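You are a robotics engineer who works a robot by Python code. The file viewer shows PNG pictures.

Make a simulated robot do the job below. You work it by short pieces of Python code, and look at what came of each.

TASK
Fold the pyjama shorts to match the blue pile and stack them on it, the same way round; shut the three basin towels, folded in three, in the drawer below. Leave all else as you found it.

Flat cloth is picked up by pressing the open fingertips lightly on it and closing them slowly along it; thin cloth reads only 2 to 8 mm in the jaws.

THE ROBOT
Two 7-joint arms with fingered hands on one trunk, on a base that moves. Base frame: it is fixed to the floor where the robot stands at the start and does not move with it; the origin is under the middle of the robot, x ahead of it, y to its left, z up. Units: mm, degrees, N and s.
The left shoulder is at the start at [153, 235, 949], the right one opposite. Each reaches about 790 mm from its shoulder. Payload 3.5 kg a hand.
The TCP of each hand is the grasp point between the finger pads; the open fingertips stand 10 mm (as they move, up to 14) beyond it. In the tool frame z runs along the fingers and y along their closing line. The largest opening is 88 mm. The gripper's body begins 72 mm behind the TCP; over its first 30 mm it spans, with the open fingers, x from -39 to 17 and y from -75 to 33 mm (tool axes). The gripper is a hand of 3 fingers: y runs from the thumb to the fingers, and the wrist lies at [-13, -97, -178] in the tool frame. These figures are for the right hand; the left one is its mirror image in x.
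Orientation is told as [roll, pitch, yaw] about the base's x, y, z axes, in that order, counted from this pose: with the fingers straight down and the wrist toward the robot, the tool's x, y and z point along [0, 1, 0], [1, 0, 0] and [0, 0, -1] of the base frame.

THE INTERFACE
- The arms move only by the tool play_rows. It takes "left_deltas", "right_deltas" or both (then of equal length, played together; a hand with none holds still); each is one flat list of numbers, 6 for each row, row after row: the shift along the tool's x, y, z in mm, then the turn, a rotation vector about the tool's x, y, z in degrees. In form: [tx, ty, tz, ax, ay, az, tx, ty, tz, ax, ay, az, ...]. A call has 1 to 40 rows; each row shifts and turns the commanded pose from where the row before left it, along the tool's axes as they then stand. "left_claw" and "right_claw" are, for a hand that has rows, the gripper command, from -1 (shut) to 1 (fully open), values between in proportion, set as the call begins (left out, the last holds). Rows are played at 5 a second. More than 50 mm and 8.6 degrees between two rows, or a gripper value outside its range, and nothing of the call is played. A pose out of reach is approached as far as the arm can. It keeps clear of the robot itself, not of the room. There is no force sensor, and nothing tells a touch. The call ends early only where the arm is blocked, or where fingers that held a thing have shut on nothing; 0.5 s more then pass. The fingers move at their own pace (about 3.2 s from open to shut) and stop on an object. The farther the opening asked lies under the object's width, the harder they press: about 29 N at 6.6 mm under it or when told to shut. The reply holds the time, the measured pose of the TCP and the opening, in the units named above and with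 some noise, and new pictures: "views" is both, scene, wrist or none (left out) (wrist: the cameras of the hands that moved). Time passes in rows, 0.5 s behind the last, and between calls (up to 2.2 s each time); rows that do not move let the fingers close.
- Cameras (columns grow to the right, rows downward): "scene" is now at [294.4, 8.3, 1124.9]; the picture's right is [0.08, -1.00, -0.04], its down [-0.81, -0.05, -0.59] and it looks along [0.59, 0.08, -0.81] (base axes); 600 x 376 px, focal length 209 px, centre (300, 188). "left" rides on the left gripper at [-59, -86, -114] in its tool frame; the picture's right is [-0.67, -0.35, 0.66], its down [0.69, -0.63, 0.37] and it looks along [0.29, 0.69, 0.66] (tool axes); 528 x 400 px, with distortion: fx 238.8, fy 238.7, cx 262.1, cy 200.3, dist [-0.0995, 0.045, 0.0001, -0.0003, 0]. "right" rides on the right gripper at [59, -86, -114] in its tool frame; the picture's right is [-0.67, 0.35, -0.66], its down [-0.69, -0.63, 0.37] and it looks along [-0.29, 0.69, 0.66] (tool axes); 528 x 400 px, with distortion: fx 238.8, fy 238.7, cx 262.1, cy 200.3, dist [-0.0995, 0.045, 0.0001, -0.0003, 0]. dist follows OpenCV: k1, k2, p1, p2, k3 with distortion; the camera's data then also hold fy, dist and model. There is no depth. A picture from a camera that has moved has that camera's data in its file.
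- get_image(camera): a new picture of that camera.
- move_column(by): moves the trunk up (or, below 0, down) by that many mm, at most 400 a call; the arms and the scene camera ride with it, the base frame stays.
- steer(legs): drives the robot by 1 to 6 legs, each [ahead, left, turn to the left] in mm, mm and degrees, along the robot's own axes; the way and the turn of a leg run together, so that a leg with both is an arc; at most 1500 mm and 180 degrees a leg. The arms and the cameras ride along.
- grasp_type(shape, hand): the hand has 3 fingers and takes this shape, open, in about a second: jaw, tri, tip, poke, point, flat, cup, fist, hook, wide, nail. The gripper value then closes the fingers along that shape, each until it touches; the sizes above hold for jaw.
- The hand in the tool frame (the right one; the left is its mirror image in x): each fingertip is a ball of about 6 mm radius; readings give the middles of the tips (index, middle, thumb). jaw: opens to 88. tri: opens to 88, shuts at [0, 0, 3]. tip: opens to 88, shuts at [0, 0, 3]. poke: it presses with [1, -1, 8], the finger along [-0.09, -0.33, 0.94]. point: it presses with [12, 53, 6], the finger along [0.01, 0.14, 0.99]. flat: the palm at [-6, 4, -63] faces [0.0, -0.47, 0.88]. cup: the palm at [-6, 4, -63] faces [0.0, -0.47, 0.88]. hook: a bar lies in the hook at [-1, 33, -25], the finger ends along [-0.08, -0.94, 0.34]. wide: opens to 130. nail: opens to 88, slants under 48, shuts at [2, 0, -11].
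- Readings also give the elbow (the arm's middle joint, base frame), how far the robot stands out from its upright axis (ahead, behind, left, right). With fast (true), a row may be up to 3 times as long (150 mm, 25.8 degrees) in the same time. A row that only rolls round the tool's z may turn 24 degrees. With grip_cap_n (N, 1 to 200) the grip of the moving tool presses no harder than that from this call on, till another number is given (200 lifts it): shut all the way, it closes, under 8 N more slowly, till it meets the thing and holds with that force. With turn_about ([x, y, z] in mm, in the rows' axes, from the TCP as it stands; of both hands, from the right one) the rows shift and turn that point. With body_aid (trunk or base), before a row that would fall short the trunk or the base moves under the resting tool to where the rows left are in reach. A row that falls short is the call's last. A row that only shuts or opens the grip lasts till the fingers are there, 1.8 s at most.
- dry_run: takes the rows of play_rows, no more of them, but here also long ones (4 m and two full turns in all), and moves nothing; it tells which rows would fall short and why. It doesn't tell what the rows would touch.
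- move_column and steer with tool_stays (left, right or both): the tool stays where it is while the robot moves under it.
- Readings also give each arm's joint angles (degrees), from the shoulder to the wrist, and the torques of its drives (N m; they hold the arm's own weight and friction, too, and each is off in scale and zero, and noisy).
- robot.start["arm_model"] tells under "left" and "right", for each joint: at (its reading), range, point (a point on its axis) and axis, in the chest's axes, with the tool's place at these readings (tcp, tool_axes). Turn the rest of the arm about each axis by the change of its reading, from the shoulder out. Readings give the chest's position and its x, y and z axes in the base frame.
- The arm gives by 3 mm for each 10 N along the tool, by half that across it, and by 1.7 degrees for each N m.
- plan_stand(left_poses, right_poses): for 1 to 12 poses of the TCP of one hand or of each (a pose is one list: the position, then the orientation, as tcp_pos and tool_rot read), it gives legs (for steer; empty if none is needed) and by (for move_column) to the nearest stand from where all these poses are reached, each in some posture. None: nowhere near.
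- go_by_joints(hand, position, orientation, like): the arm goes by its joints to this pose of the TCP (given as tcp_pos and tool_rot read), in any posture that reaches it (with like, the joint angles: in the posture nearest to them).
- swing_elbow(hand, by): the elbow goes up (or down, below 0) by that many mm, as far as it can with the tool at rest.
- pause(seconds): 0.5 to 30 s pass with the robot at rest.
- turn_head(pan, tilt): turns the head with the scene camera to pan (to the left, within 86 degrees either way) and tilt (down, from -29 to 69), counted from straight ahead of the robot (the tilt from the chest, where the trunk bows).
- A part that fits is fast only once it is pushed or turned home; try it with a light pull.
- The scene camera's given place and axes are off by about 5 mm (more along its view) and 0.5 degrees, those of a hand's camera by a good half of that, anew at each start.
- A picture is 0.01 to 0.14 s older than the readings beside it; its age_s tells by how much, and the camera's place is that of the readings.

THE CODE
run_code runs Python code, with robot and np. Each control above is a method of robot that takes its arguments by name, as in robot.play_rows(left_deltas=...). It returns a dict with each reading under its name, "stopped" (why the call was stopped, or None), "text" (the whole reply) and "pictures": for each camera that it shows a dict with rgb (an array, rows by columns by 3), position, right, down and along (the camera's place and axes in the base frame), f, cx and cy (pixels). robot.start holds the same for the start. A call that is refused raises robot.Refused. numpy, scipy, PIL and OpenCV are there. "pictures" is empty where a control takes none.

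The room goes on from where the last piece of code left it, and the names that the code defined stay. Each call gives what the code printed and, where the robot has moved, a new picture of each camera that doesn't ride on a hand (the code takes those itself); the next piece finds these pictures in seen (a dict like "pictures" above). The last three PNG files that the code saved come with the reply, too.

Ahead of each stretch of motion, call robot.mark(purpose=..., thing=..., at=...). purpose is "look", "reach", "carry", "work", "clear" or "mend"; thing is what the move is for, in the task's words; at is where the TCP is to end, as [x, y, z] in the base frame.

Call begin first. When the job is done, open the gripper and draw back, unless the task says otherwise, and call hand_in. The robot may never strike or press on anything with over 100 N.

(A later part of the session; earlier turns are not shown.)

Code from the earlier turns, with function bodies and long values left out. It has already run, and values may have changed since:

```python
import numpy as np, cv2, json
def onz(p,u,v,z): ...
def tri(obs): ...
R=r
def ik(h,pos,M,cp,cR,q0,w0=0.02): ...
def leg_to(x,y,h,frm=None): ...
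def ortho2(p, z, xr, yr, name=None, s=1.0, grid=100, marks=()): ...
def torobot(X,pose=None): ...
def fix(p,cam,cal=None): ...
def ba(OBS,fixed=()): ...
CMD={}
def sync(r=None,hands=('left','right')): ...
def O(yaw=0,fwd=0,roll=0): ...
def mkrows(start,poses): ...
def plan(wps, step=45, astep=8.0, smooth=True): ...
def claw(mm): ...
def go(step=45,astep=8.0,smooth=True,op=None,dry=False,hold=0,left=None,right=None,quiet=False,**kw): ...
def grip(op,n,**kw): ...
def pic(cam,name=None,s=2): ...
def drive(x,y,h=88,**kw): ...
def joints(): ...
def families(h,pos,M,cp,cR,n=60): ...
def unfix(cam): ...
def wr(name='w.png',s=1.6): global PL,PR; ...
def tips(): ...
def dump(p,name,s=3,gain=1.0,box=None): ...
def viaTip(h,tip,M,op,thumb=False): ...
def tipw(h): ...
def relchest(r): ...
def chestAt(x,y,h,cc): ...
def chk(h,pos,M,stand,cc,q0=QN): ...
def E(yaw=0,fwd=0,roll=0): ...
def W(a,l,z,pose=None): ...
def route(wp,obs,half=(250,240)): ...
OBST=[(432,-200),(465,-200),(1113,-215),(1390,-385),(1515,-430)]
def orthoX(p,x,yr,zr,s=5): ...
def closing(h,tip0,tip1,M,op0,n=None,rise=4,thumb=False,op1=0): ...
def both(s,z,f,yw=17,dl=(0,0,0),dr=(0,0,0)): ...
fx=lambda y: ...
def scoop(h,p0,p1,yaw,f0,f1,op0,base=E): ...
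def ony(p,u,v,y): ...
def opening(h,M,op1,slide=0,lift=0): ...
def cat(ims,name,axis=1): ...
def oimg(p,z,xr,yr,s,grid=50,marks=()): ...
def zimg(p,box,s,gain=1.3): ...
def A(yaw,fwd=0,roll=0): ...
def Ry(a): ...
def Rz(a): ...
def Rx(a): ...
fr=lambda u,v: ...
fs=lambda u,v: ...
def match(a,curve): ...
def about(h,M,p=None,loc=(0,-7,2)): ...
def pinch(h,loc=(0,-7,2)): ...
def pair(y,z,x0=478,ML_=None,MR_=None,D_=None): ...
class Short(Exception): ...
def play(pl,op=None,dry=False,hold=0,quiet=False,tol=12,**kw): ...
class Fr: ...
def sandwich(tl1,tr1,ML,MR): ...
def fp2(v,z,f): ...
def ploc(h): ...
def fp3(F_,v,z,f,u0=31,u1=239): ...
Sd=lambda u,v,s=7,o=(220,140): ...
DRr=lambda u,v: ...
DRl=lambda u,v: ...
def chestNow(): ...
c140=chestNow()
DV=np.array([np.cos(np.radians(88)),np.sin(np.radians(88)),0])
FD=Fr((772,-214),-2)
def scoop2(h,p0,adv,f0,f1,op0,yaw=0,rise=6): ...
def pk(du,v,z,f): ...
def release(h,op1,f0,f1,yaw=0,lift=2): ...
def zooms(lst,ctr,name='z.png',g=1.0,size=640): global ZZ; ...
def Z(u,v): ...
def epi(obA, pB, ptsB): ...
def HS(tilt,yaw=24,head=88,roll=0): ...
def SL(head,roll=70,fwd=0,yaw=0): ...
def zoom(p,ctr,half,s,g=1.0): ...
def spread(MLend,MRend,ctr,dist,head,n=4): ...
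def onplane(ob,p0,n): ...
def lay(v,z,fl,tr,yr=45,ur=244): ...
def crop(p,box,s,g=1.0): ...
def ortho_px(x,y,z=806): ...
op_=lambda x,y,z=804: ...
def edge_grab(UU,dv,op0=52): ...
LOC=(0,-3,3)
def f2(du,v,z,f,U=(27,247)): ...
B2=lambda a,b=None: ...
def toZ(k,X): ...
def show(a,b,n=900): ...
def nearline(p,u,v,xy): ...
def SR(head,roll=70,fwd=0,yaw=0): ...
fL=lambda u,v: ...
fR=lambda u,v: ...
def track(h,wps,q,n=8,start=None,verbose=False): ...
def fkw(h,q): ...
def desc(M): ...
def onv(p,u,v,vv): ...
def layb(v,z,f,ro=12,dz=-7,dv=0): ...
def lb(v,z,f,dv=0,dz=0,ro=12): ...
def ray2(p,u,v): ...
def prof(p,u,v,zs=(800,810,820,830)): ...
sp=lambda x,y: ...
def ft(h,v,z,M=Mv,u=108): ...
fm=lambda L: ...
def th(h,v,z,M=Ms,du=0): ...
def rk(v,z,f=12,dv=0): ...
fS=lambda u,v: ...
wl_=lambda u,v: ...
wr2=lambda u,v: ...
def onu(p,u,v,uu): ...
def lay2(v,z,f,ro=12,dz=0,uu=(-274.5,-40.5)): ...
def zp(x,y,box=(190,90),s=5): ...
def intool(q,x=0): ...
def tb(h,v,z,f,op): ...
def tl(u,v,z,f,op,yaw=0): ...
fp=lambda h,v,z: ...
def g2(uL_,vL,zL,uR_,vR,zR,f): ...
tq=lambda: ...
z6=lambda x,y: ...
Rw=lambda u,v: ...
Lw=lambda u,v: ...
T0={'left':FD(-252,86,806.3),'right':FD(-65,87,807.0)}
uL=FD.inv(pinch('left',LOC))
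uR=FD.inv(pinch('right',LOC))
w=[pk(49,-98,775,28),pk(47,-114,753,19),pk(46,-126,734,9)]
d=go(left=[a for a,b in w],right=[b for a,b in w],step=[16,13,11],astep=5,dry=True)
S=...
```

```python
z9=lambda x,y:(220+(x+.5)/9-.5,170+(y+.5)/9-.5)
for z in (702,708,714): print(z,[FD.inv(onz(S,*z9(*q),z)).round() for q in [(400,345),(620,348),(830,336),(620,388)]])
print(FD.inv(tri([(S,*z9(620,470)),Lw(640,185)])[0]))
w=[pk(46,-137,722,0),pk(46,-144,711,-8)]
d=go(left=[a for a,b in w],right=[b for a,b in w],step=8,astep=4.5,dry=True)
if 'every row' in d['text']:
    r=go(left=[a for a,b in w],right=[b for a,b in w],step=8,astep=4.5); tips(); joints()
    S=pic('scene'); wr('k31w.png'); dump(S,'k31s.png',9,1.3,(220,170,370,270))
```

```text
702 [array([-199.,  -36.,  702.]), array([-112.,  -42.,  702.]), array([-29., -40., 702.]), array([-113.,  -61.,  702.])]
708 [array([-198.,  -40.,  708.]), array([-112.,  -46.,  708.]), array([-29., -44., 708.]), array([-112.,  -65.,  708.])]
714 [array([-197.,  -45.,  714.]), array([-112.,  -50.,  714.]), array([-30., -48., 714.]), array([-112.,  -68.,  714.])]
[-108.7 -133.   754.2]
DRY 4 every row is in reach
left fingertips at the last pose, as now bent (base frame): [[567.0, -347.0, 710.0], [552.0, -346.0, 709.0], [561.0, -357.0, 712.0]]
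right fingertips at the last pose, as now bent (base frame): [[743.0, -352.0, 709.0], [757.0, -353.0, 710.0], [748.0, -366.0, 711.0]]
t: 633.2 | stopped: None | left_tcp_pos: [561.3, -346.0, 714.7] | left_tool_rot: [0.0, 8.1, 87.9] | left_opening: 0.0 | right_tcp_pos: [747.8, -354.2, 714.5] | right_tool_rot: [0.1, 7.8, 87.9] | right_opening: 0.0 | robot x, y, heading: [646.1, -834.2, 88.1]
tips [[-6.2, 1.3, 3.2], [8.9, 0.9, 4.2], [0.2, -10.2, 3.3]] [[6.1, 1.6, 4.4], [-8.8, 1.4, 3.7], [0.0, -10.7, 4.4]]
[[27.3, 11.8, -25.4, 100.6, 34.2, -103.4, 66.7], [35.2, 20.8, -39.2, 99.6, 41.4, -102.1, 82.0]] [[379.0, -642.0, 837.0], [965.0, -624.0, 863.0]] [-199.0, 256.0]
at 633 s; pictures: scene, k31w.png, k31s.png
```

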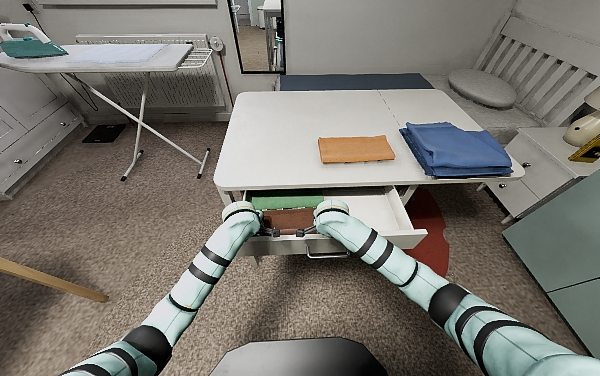

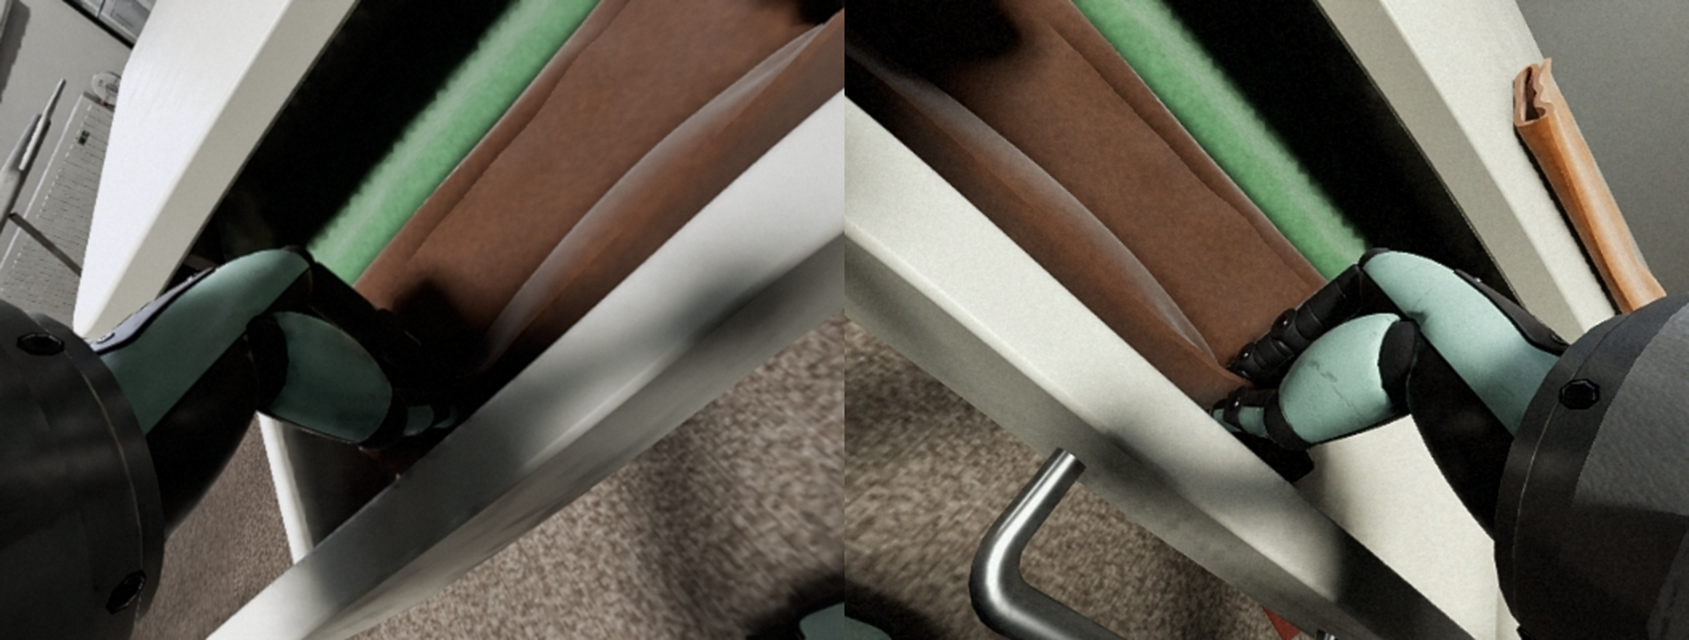

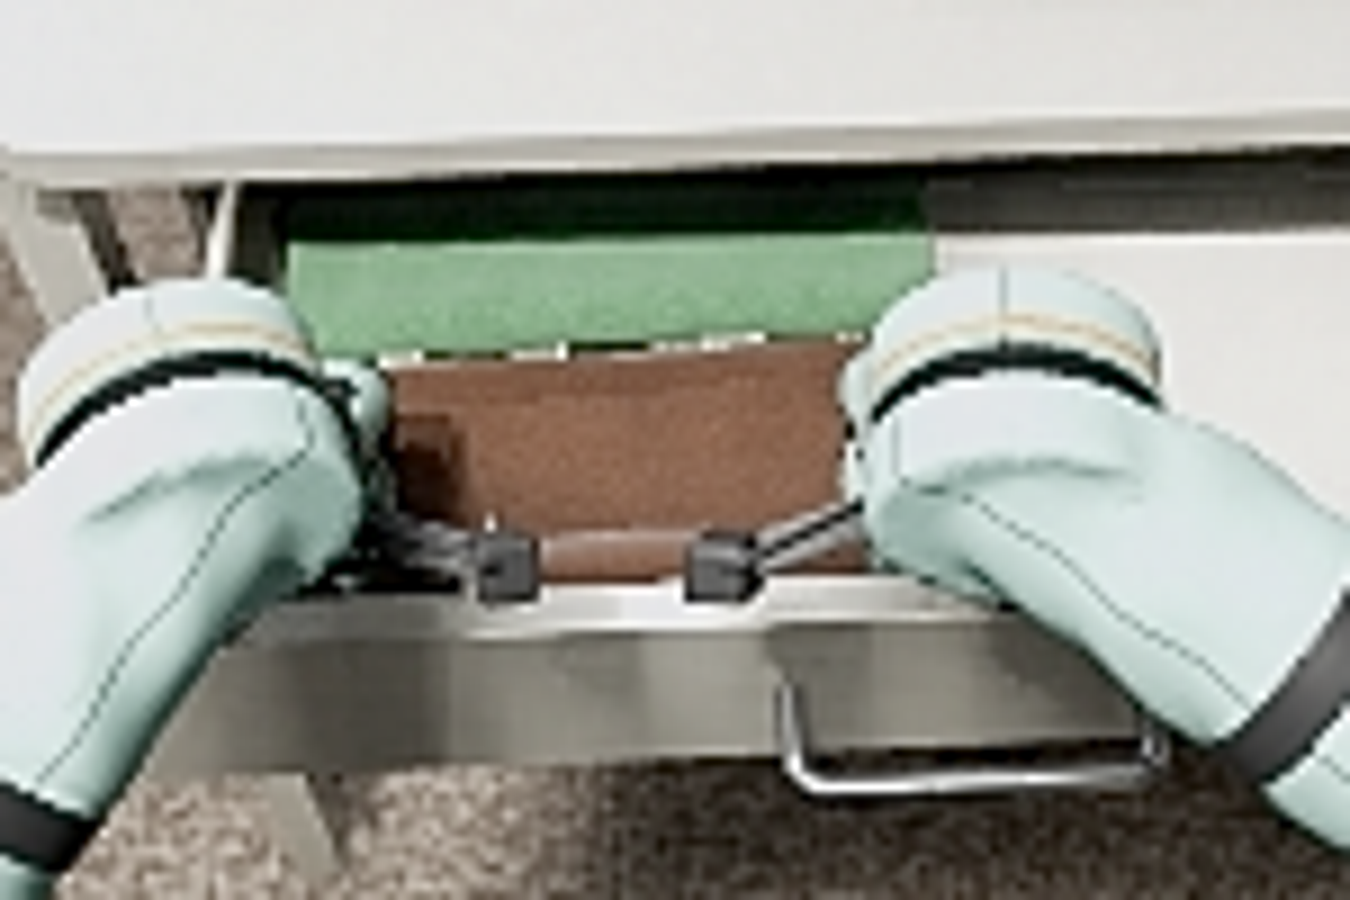

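```python
w=[pk(46,-139,706,-3),pk(46,-127,705,4)]
r=go(left=[a for a,b in w],right=[b for a,b in w],step=7,astep=4)
robot.mark(purpose='clear',thing='brown basin towel',at=[float(x) for x in FD(uL[0]+46,-120,800).round()])
pl={}
for h in ('left','right'):
    p,M=CMD[h]; pl[h]=[(p+[0,0,1.6*k]+DV*(-0.2*k),O(0,4-7*min(1,k/6))) for k in range(1,9)]
r=play(pl,op=B2(42)); print([FD.inv(t) for h in pl for t in tipw(h)])
S=pic('scene'); wr('k32w.png'); dump(S,'k32s.png',9,1.3,(220,170,370,270))
```

```text
t: 634.5 | stopped: None | left_tcp_pos: [562.1, -331.3, 710.4] | left_tool_rot: [-0.2, -3.8, 87.9] | left_opening: 0.0 | right_tcp_pos: [747.9, -339.0, 710.2] | right_tool_rot: [0.2, -3.9, 88.0] | right_opening: 0.0 | robot x, y, heading: [646.1, -834.2, 88.1]
t: 636.4 | stopped: None | left_tcp_pos: [561.5, -332.3, 720.7] | left_tool_rot: [0.0, 2.8, 87.9] | left_opening: 42.3 | right_tcp_pos: [749.0, -339.4, 721.9] | right_tool_rot: [0.0, 2.8, 88.0] | right_opening: 42.7 | robot x, y, heading: [646.1, -834.2, 88.1]
[array([-201.4,  -98.8,  716.9]), array([-215.3,  -98.3,  716.7]), array([-205.9, -154.4,  720.1]), array([-23.7, -99.6, 717.4]), array([ -9. , -99.5, 717.5]), array([ -18.5, -153.2,  720.3])]
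at 636 s; pictures: scene, k32w.png, k32s.png
```

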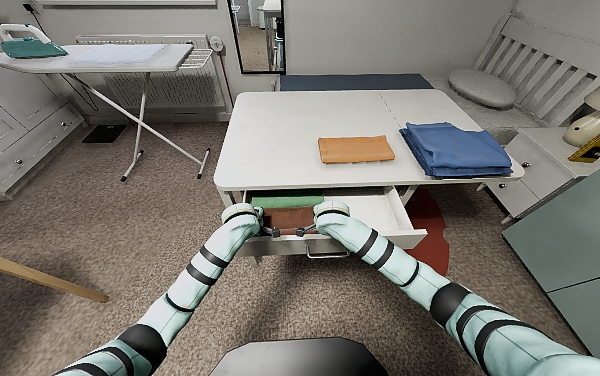

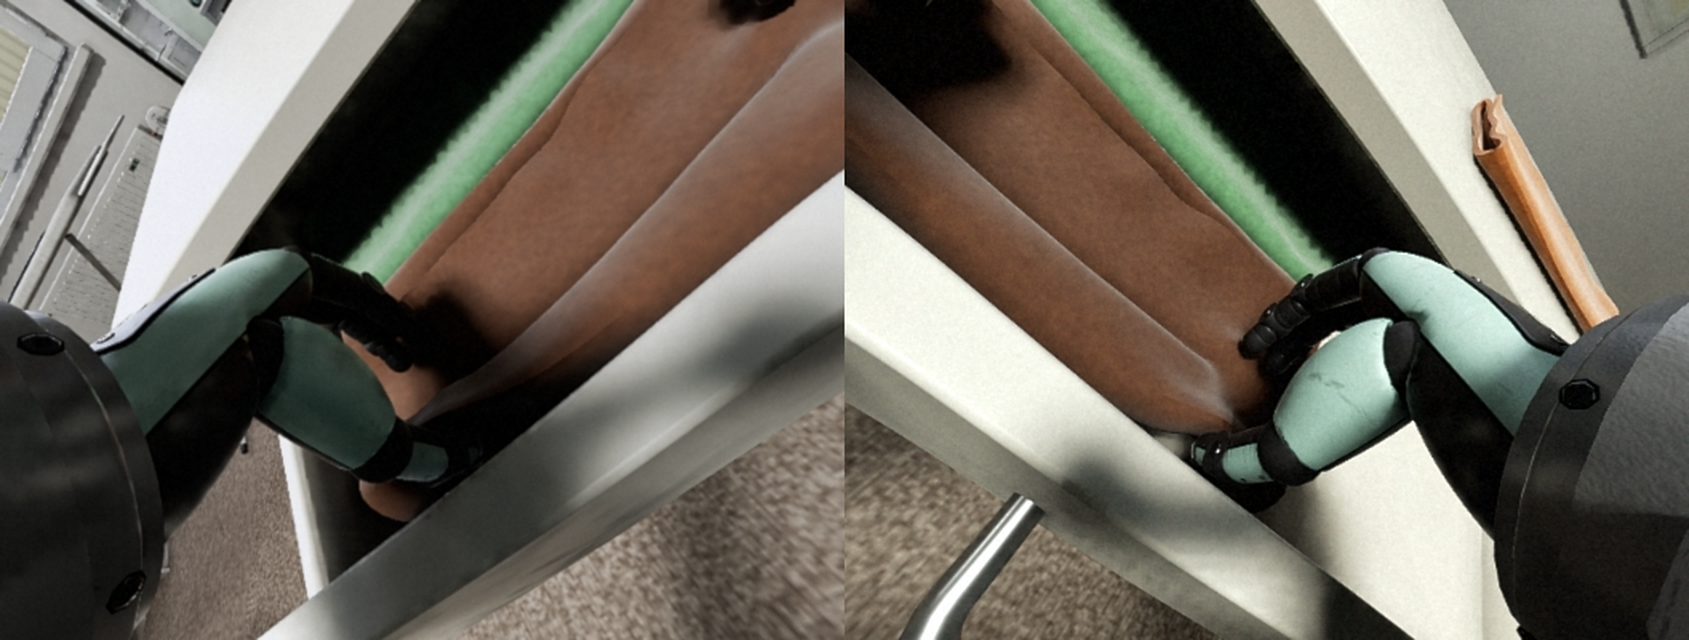

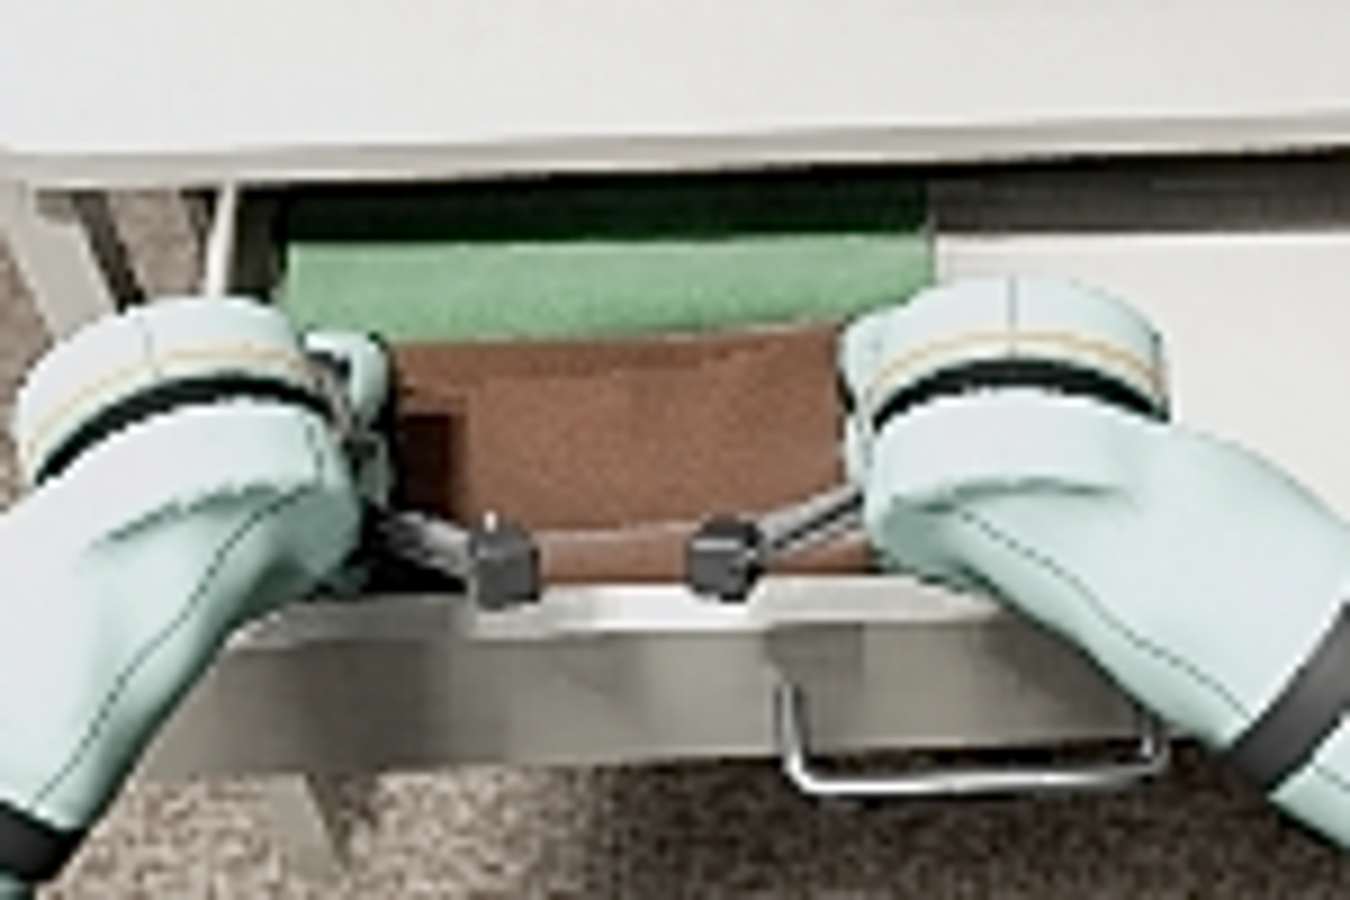

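```python
w={h:[(CMD[h][0]+[0,0,14]-DV*2,None),(CMD[h][0]+[0,0,45]-DV*1,O(0,-1)),(CMD[h][0]+[0,0,95]+DV*10,O(0,4)),(CMD[h][0]+[0,0,140]+DV*45,O(0,12))] for h in ('left','right')}
r=go(left=w['left'],right=w['right'],step=[7,16,30,36])
S=pic('scene'); wr('k33w.png'); dump(S,'k33s.png',9,1.3,(220,170,370,270))
```

```text
t: 638.6 | stopped: None | left_tcp_pos: [563.2, -287.3, 862.0] | left_tool_rot: [0.0, -12.1, 87.9] | left_opening: 42.3 | right_tcp_pos: [750.7, -294.5, 862.2] | right_tool_rot: [-0.2, -12.0, 88.1] | right_opening: 42.7 | robot x, y, heading: [646.1, -834.2, 88.1]
at 639 s; pictures: scene, k33w.png, k33s.png
```

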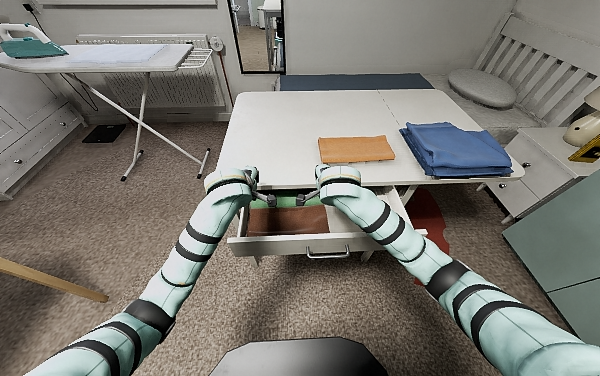

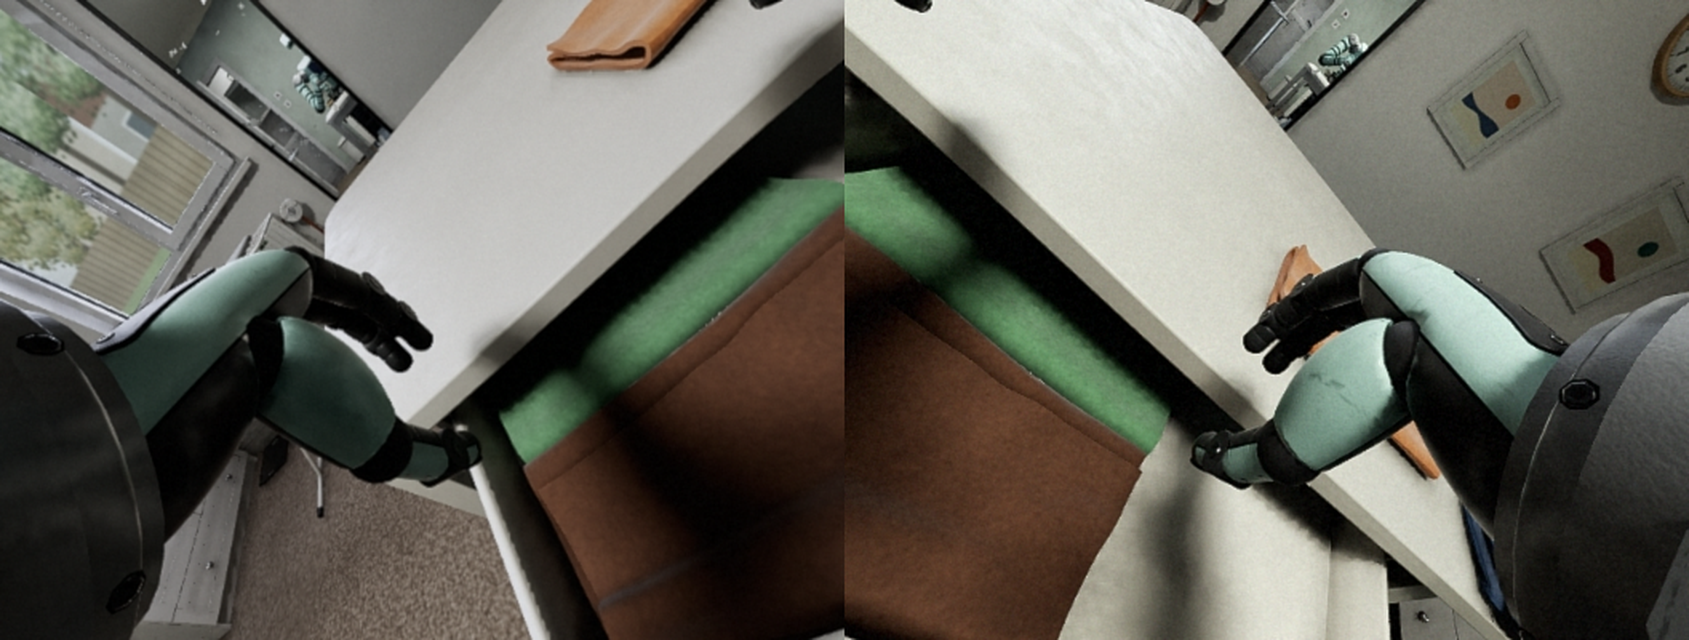

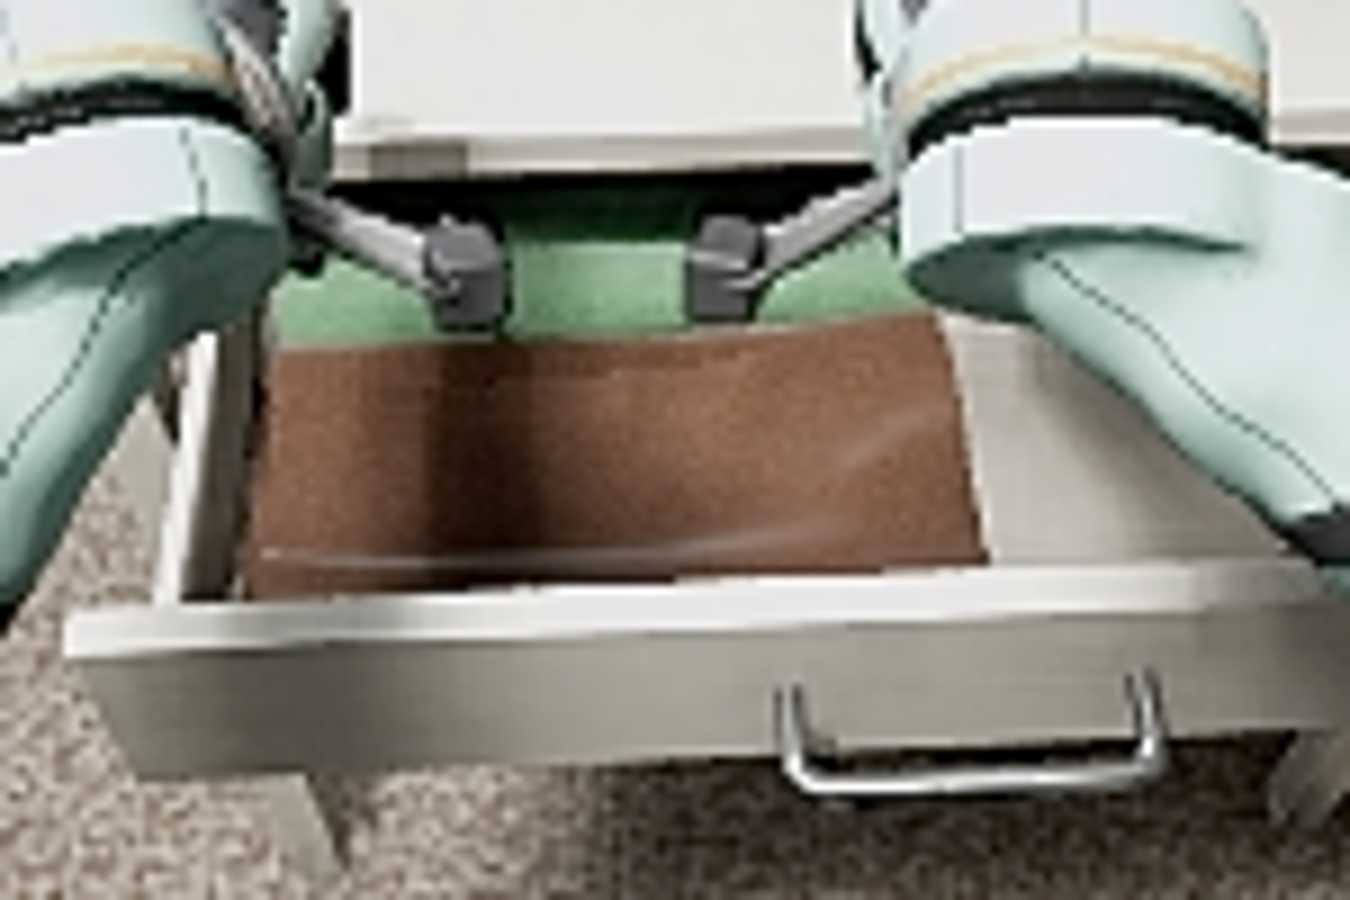

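```python
T0={'left':FD(48,64,806.5),'right':FD(238,64,806.8)}
robot.mark(purpose='reach',thing='orange basin towel',at=[float(x) for x in (T0['left']+[0,33,10]).round()])
stand=(905,-843,88); route([stand],OBST,half=(250,330))
for h in T0:
    q=np.array(R[h+'_joint angles'])
    q=chk(h,*viaTip(h,T0[h],O(0,13),56,True),stand,c140,q)
    q=chk(h,FD.inv(T0[h])[0]*FD.u+FD(-25,-135,709),O(0,-8),stand,c140,q)
r=drive(*stand)
preT={h:viaTip(h,T0[h]+[0,-16,34],O(0,14),56,True) for h in T0}
S=pic('scene'); wr('k34w.png'); dump(S,'k34s.png',6,1.3,(150,120,390,280))
```

```text
legs [[0.0, -259.0, -0.1]] clear [377. 378. 385. 264. 323.] min x 313
left [ 823. -119.  816.] err 0 [ 61.  15. -26.  57.  24. -65.  54.] elb [ 669. -505.  953.] wr [ 806. -253.  968.]
left [ 790. -350.  709.] err 0 [  27.   16.  -24.  100.   36. -100.   64.] elb [ 614. -651.  840.] wr [ 775. -420.  899.]
right [1013. -125.  817.] err 0 [ 67.  16. -39.  53.  30. -62.  64.] elb [1163. -510.  977.] wr [1021. -260.  968.]
right [ 980. -356.  709.] err 0 [  37.   16.  -40.   94.   39. -101.   81.] elb [1196. -625.  862.] wr [ 990. -428.  899.]
t: 640.6 | stopped: None | left_tcp_pos: [818.6, -296.5, 860.7] | left_tool_rot: [-0.2, -12.0, 88.0] | left_opening: 42.3 | right_tcp_pos: [1006.3, -303.8, 861.9] | right_tool_rot: [-0.4, -12.0, 88.2] | right_opening: 42.7 | robot x, y, heading: [909.1, -846.9, 87.9]
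at 641 s; pictures: scene, k34w.png, k34s.png
```

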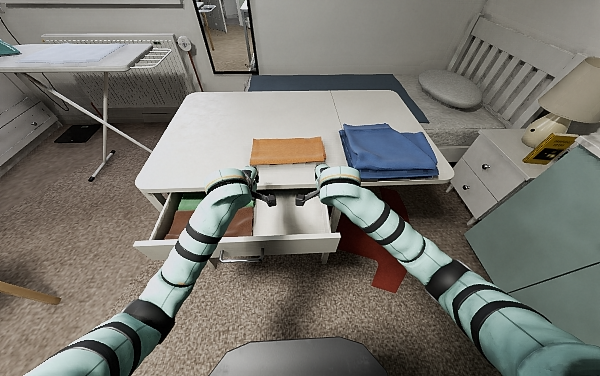

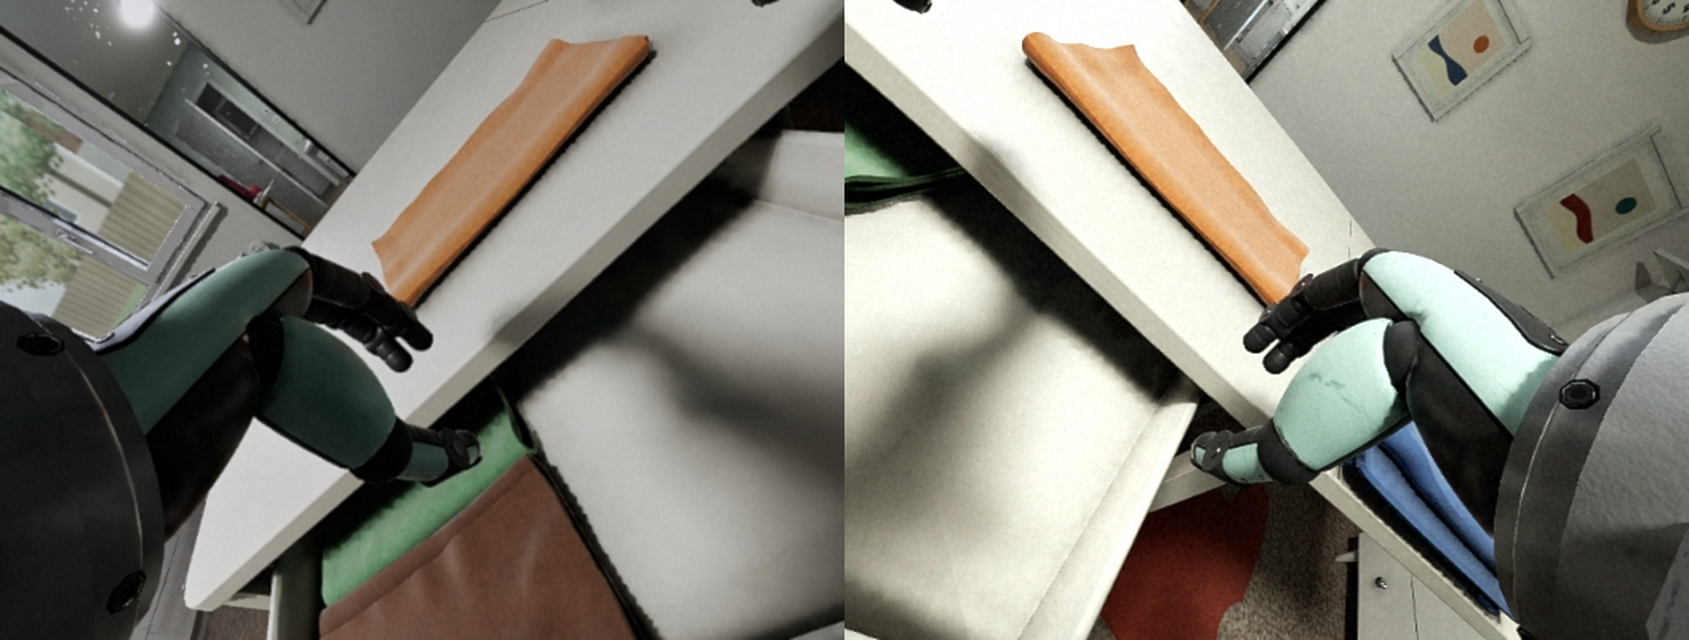

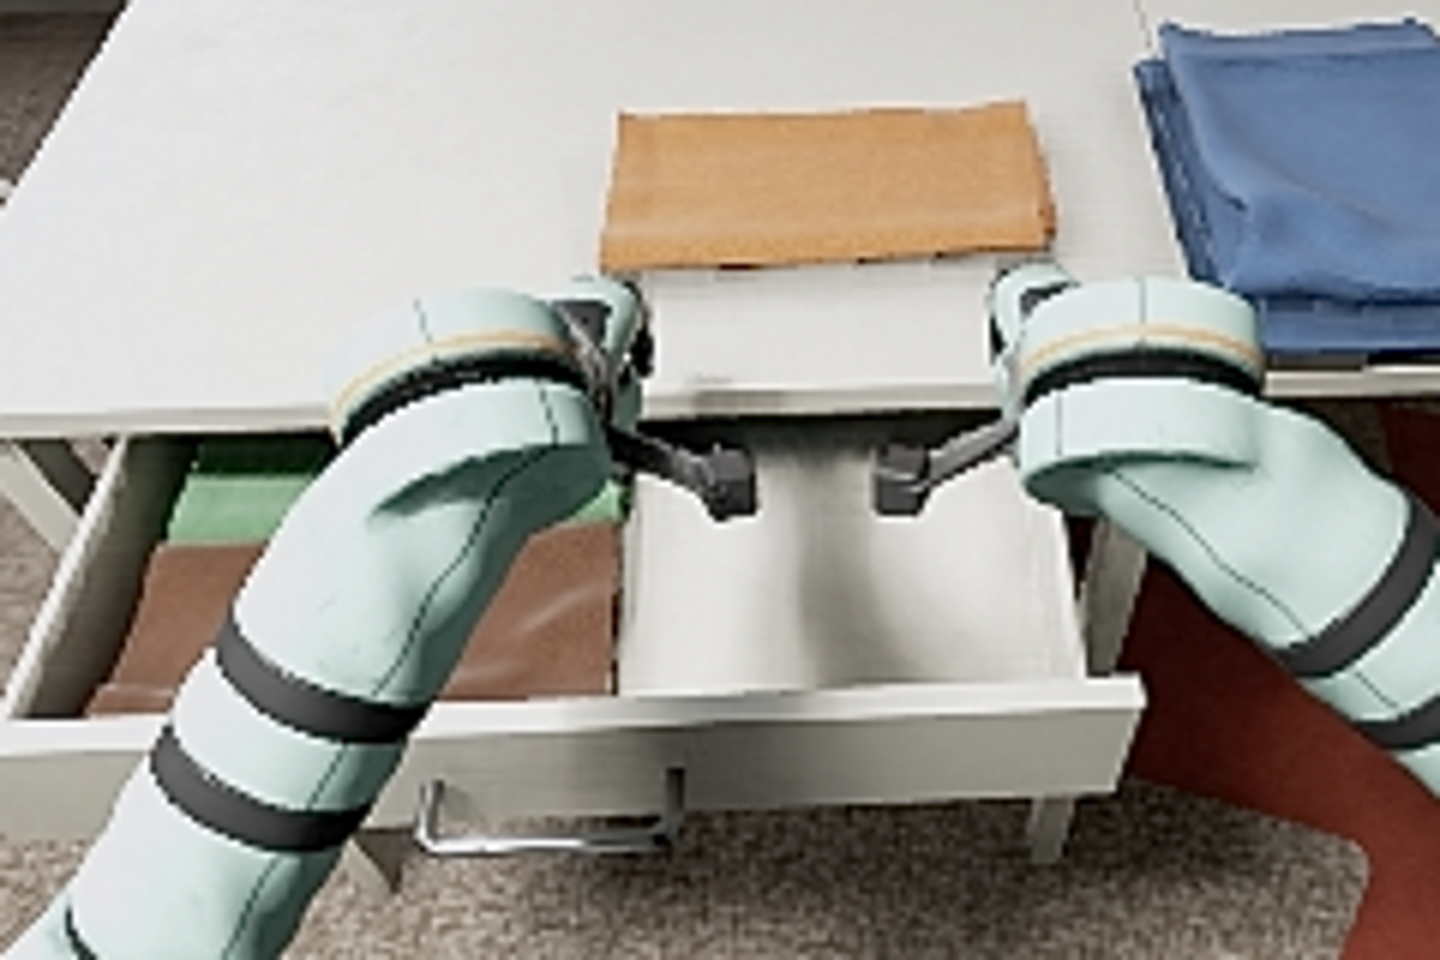

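```python
zz=lambda x,y:(150+(x+.5)/6-.5,120+(y+.5)/6-.5)
print('front top inner',[FD.inv(onz(S,*zz(*q),774)).round() for q in [(700,697),(1140,675)]])
print('side top',[FD.inv(onz(S,*zz(*q),765)).round() for q in [(1082,670),(1060,520),(15,710),(125,440)]])
print('brown right end',[FD.inv(onz(S,*zz(*q),700)).round() for q in [(616,525),(614,690)]])
print('orange near',[FD.inv(onz(S,*zz(*q),803)).round() for q in [(600,270),(800,265),(1048,250)]],'far',[FD.inv(onz(S,*zz(*q),824)).round() for q in [(620,114),(1024,102)]], FD.inv(onz(S,*zz(1057,220),808)).round())
for z in (803,808): print(z,[FD.inv(onz(*Lw(*q),z)).round() for q in [(412,305),(480,238),(560,152),(648,50)]],[FD.inv(onz(*Rw(*q),z)).round() for q in [(1026,58),(1100,140),(1200,236),(1272,303)]])
print('table edge',[FD.inv(onz(*Lw(*q),799)).round() for q in [(520,330),(800,58)]],[FD.inv(onz(*Rw(*q),799)).round() for q in [(900,85),(1180,345)]])
print('wall',[FD.inv(onz(*Rw(*q),765)).round() for q in [(1195,405),(1120,560),(1087,630)]], 'floor',[FD.inv(onz(*Rw(*q),685)).round() for q in [(1152,420),(1030,610)]])
print(R['text'][:900]); print(CMD['left'][0],CMD['right'][0])
```

```text
front top inner [array([  81., -184.,  774.]), array([ 292., -182.,  774.])]
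side top [array([ 266., -173.,  765.]), array([268., -83., 765.]), array([-246., -171.,  765.]), array([-250.,   -6.,  765.])]
brown right end [array([ 15., -30., 700.]), array([  24., -139.,  700.])]
orange near [array([ 12.,  81., 803.]), array([130.,  80., 803.]), array([279.,  87., 803.])] far [array([ 16., 202., 824.]), array([276., 205., 824.])] [286. 108. 808.]
803 [array([ 22.,  82., 803.]), array([101.,  78., 803.]), array([188.,  82., 803.]), array([280.,  93., 803.])] [array([ 19.,  76., 803.]), array([ 89.,  72., 803.]), array([186.,  82., 803.]), array([269.,  93., 803.])]
808 [array([ 25.,  73., 808.]), array([102.,  70., 808.]), array([185.,  73., 808.]), array([274.,  84., 808.])] [array([ 25.,  67., 808.]), array([ 92.,  63., 808.]), array([186.,  73., 808.]), array([266.,  84., 808.])]
table edge [array([ 82., -24., 799.]), array([269., -17., 799.])] [array([ 37., -22., 799.]), array([222., -20., 799.])]
wall [array([263., -17., 765.]), array([ 263., -122.,  765.]), array([ 264., -150.,  765.])] floor [array([268.,  10., 685.]), array([ 263., -138.,  685.])]
t: 640.6
left_tcp_pos: [818.6, -296.5, 860.7]
left_tool_rot: [-0.2, -12.0, 88.0]
left_opening: 42.3
left_shape: jaw
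left_fingertips: [[-4.8, 26.9, 2.5], [9.1, 27.4, 2.7], [-0.4, -28.7, 2.0]]
left_joint angles: [36.2, 13.3, -21.9, 113.0, 30.7, -107.9, 67.9]
left_joint torques: [9.36, 0.03, 2.18, 4.09, -0.2, 0.2, 0.07]
left_elbow: [638.0, -606.0, 860.0]
right_tcp_pos: [1006.3, -303.8, 861.9]
right_tool_rot: [-0.4, -12.0, 88.2]
right_opening: 42.7
right_shape: jaw
right_fingertips: [[5.1, 26.7, 3.2], [-9.6, 26.8, 3.1], [-0.1, -27.0, 2.9]]
right_joint angles: [43.5, 21.9, -33.3, 111.5, 37.4, -109.8, 83.1]
right_joint torques: [10.71, 2.0, 4.02, 4.09, -0.22, 0.15, 0.05]
right_elbow: [1222.0, -594.0, 891.0]
trunk travel left (down, up): [-199.0, 256.0]
robot x, y, heading: [909.1, -846.9, 87.9]
stands out: [600.0, 260.0, 340.0, 370.0]
chest position: [904.2, -820.9, 1120.3]
chest axes: [[0.036
[ 818.6 -296.5  860.7] [1006.3 -303.8  861.9]
at 641 s; pictures: none, as the robot has not moved
```

```python
T0={'left':FD(56,58,806.3),'right':FD(240,63,806.8)}
w={h:[viaTip(h,T0[h]+[0,-14,26],O(0,14),55,True),viaTip(h,T0[h],O(0,13),55,True)] for h in T0}
d=go(left=w['left'],right=w['right'],step=[34,9],dry=True)
if 'every row' in d['text']:
    r=go(left=w['left'],right=w['right'],step=[30,9],op=B2(56)); print([FD.inv(t) for h in T0 for t in tipw(h)]); joints()
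    wr('k35w.png')
```

```text
DRY 9 every row is in reach
left fingertips at the last pose, as now bent (base frame): [[839.0, -99.0, 820.0], [825.0, -99.0, 820.0], [832.0, -153.0, 808.0]]
right fingertips at the last pose, as now bent (base frame): [[1013.0, -100.0, 820.0], [1027.0, -100.0, 820.0], [1016.0, -153.0, 807.0]]
t: 642.9 | stopped: None | left_tcp_pos: [833.1, -125.8, 817.5] | left_tool_rot: [0.2, -12.8, 88.0] | left_opening: 54.2 | right_tcp_pos: [1017.3, -126.9, 817.1] | right_tool_rot: [0.0, -12.8, 88.0] | right_opening: 54.3 | robot x, y, heading: [909.2, -846.9, 87.9]
[array([ 63.3, 124.5, 822.4]), array([ 49.3, 124. , 822.5]), array([ 58.3,  57.2, 807.9]), array([237.1, 129.6, 821.6]), array([251. , 129.6, 822.1]), array([242.3,  61.3, 806.7])]
[[60.6, 13.8, -25.2, 60.0, 23.6, -67.6, 55.9], [66.0, 17.7, -38.2, 56.2, 29.9, -64.5, 64.1]] [[672.0, -510.0, 948.0], [1171.0, -512.0, 974.0]] [-199.0, 256.0]
at 643 s; pictures: scene, k35w.png
```

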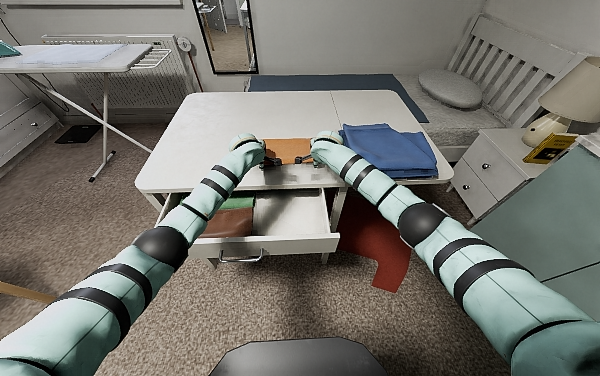

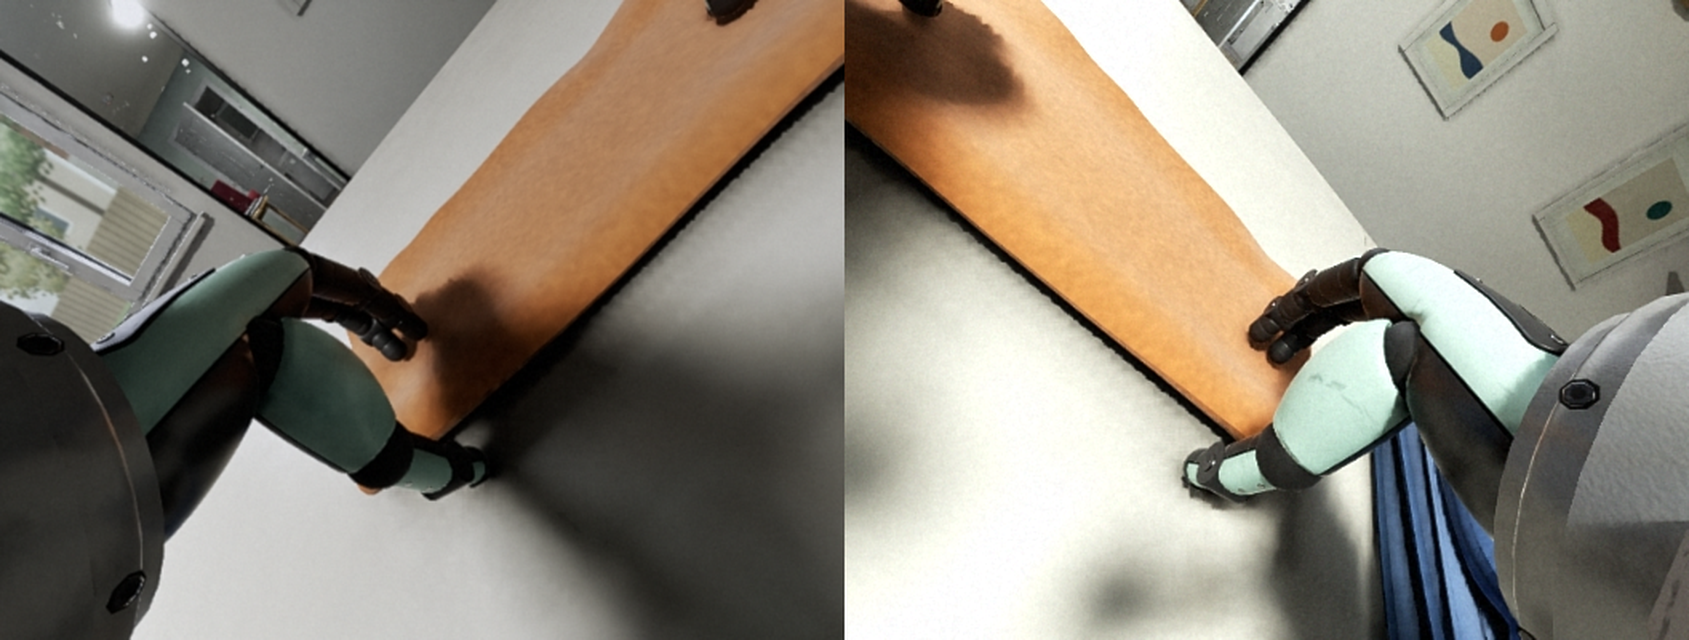

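```python
r=play({h:scoop2(h,T0[h],42 if h=='left' else 45,13,34,55) for h in T0},op=B2(0),hold=1); tips()
print([FD.inv(t) for h in T0 for t in tipw(h)]); S=pic('scene'); wr('k36w.png'); dump(S,'k36s.png',8,1.2,(220,110,380,210))
```

```text
t: 645.7 | stopped: None | left_tcp_pos: [834.2, -111.4, 818.4] | left_tool_rot: [-0.1, -34.1, 87.9] | left_opening: 0.0 | right_tcp_pos: [1017.4, -109.6, 818.6] | right_tool_rot: [0.1, -34.0, 88.0] | right_opening: 0.0 | robot x, y, heading: [909.2, -846.9, 87.9]
tips [[-6.0, 0.7, 3.4], [9.5, 2.5, 4.3], [-1.4, -12.3, 2.9]] [[5.4, 2.0, 4.2], [-9.7, 2.6, 4.1], [0.3, -12.6, 3.2]]
[array([ 64.6, 107.2, 816. ]), array([ 49.1, 109.2, 816.2]), array([ 60. ,  96.2, 809.1]), array([236.2, 116.9, 816.2]), array([251.3, 117.3, 816.6]), array([241.3, 104.3, 808.9])]
at 646 s; pictures: scene, k36w.png, k36s.png
```

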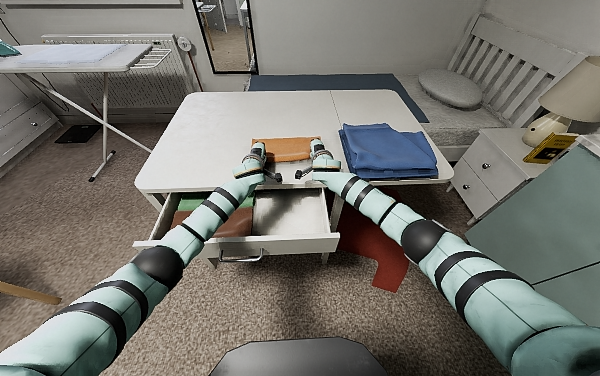

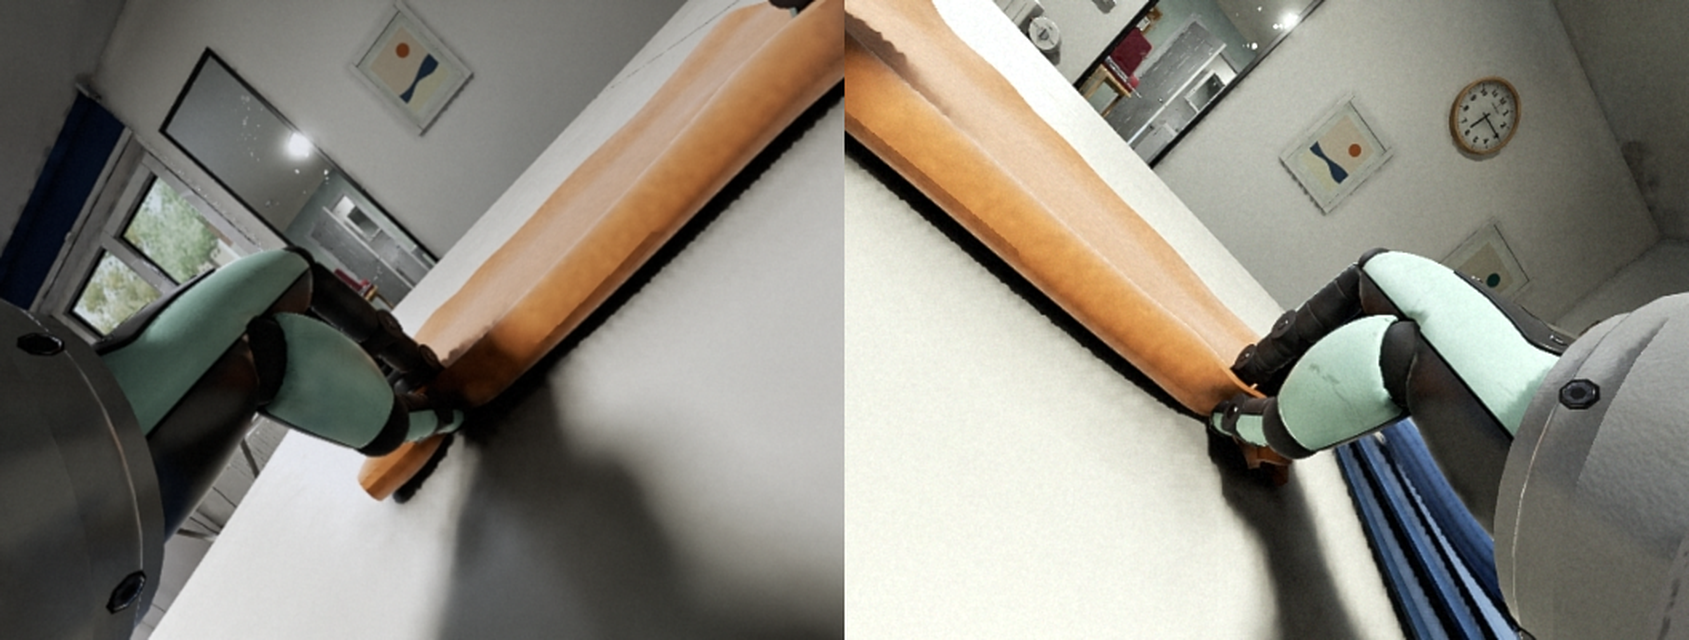

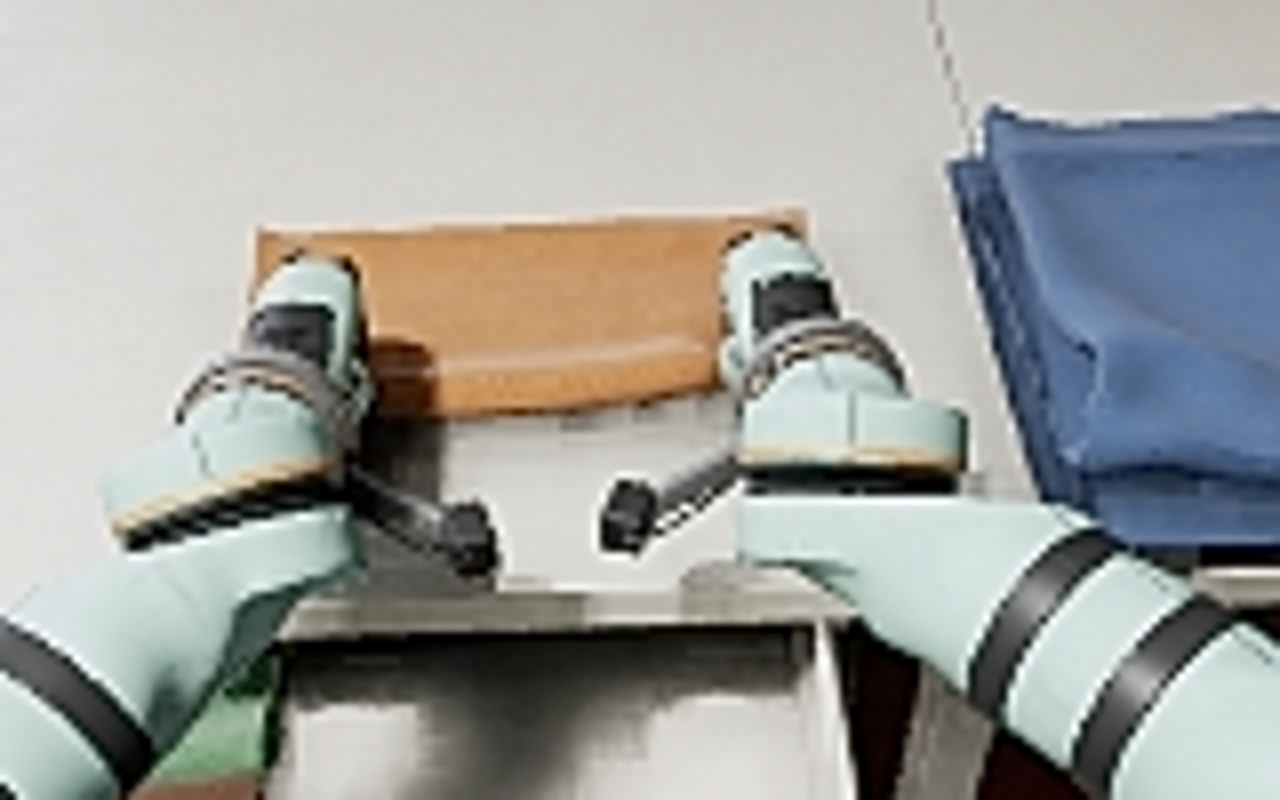

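```python
uL=FD.inv(pinch('left',LOC)); uR=FD.inv(pinch('right',LOC)); print(uL,uR)
def po(du,v,z,f,dz=0,dv=6): return about('left',O(0,f),FD(uL[0]+du,v,z+dz),LOC),about('right',O(0,f),FD(uR[0]+du,v+dv,z),LOC)
w=[po(-5,90,832,36),po(-24,40,839,38),po(-32,-10,831,38),po(-33,-48,815,36),po(-32,-72,801,33)]
d=go(left=[a for a,b in w],right=[b for a,b in w],step=[14,24,24,20,14],dry=True)
if 'every row' in d['text']:
    robot.mark(purpose='carry',thing='orange basin towel',at=[float(x) for x in FD(uL[0]-30,-125,718).round()])
    r=go(left=[a for a,b in w],right=[b for a,b in w],step=[14,24,24,20,14]); tips(); joints()
    S=pic('scene'); wr('k37w.png'); dump(S,'k37s.png',7,1.2,(195,140,375,280)); ortho2(S,812,(500,1200),(-450,50),'k37o.png',1.8,50)
```

```text
[ 56.  103.5 813.4] [240.  111.5 813.9]
DRY 11 every row is in reach
left fingertips at the last pose, as now bent (base frame): [[801.0, -284.0, 804.0], [787.0, -281.0, 804.0], [796.0, -296.0, 796.0]]
right fingertips at the last pose, as now bent (base frame): [[975.0, -283.0, 804.0], [990.0, -283.0, 803.0], [979.0, -295.0, 796.0]]
t: 648.5 | stopped: None | left_tcp_pos: [795.4, -286.1, 805.8] | left_tool_rot: [0.4, -33.3, 87.6] | left_opening: 0.0 | right_tcp_pos: [979.3, -286.4, 805.1] | right_tool_rot: [0.5, -33.2, 87.9] | right_opening: 0.0 | robot x, y, heading: [909.2, -846.9, 87.9]
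tips [[-6.0, 0.7, 3.4], [9.7, 3.0, 3.8], [-1.5, -12.3, 2.5]] [[5.2, 2.0, 2.9], [-9.6, 2.9, 5.7], [-0.1, -12.1, 3.7]]
[[23.1, 22.0, -31.0, 110.0, -6.7, -66.8, 70.1], [33.7, 18.1, -43.2, 102.4, -8.2, -77.0, 84.7]] [[583.0, -670.0, 842.0], [1209.0, -643.0, 855.0]] [-199.0, 256.0]
at 649 s; pictures: scene, k37w.png, k37s.png, k37o.png
```

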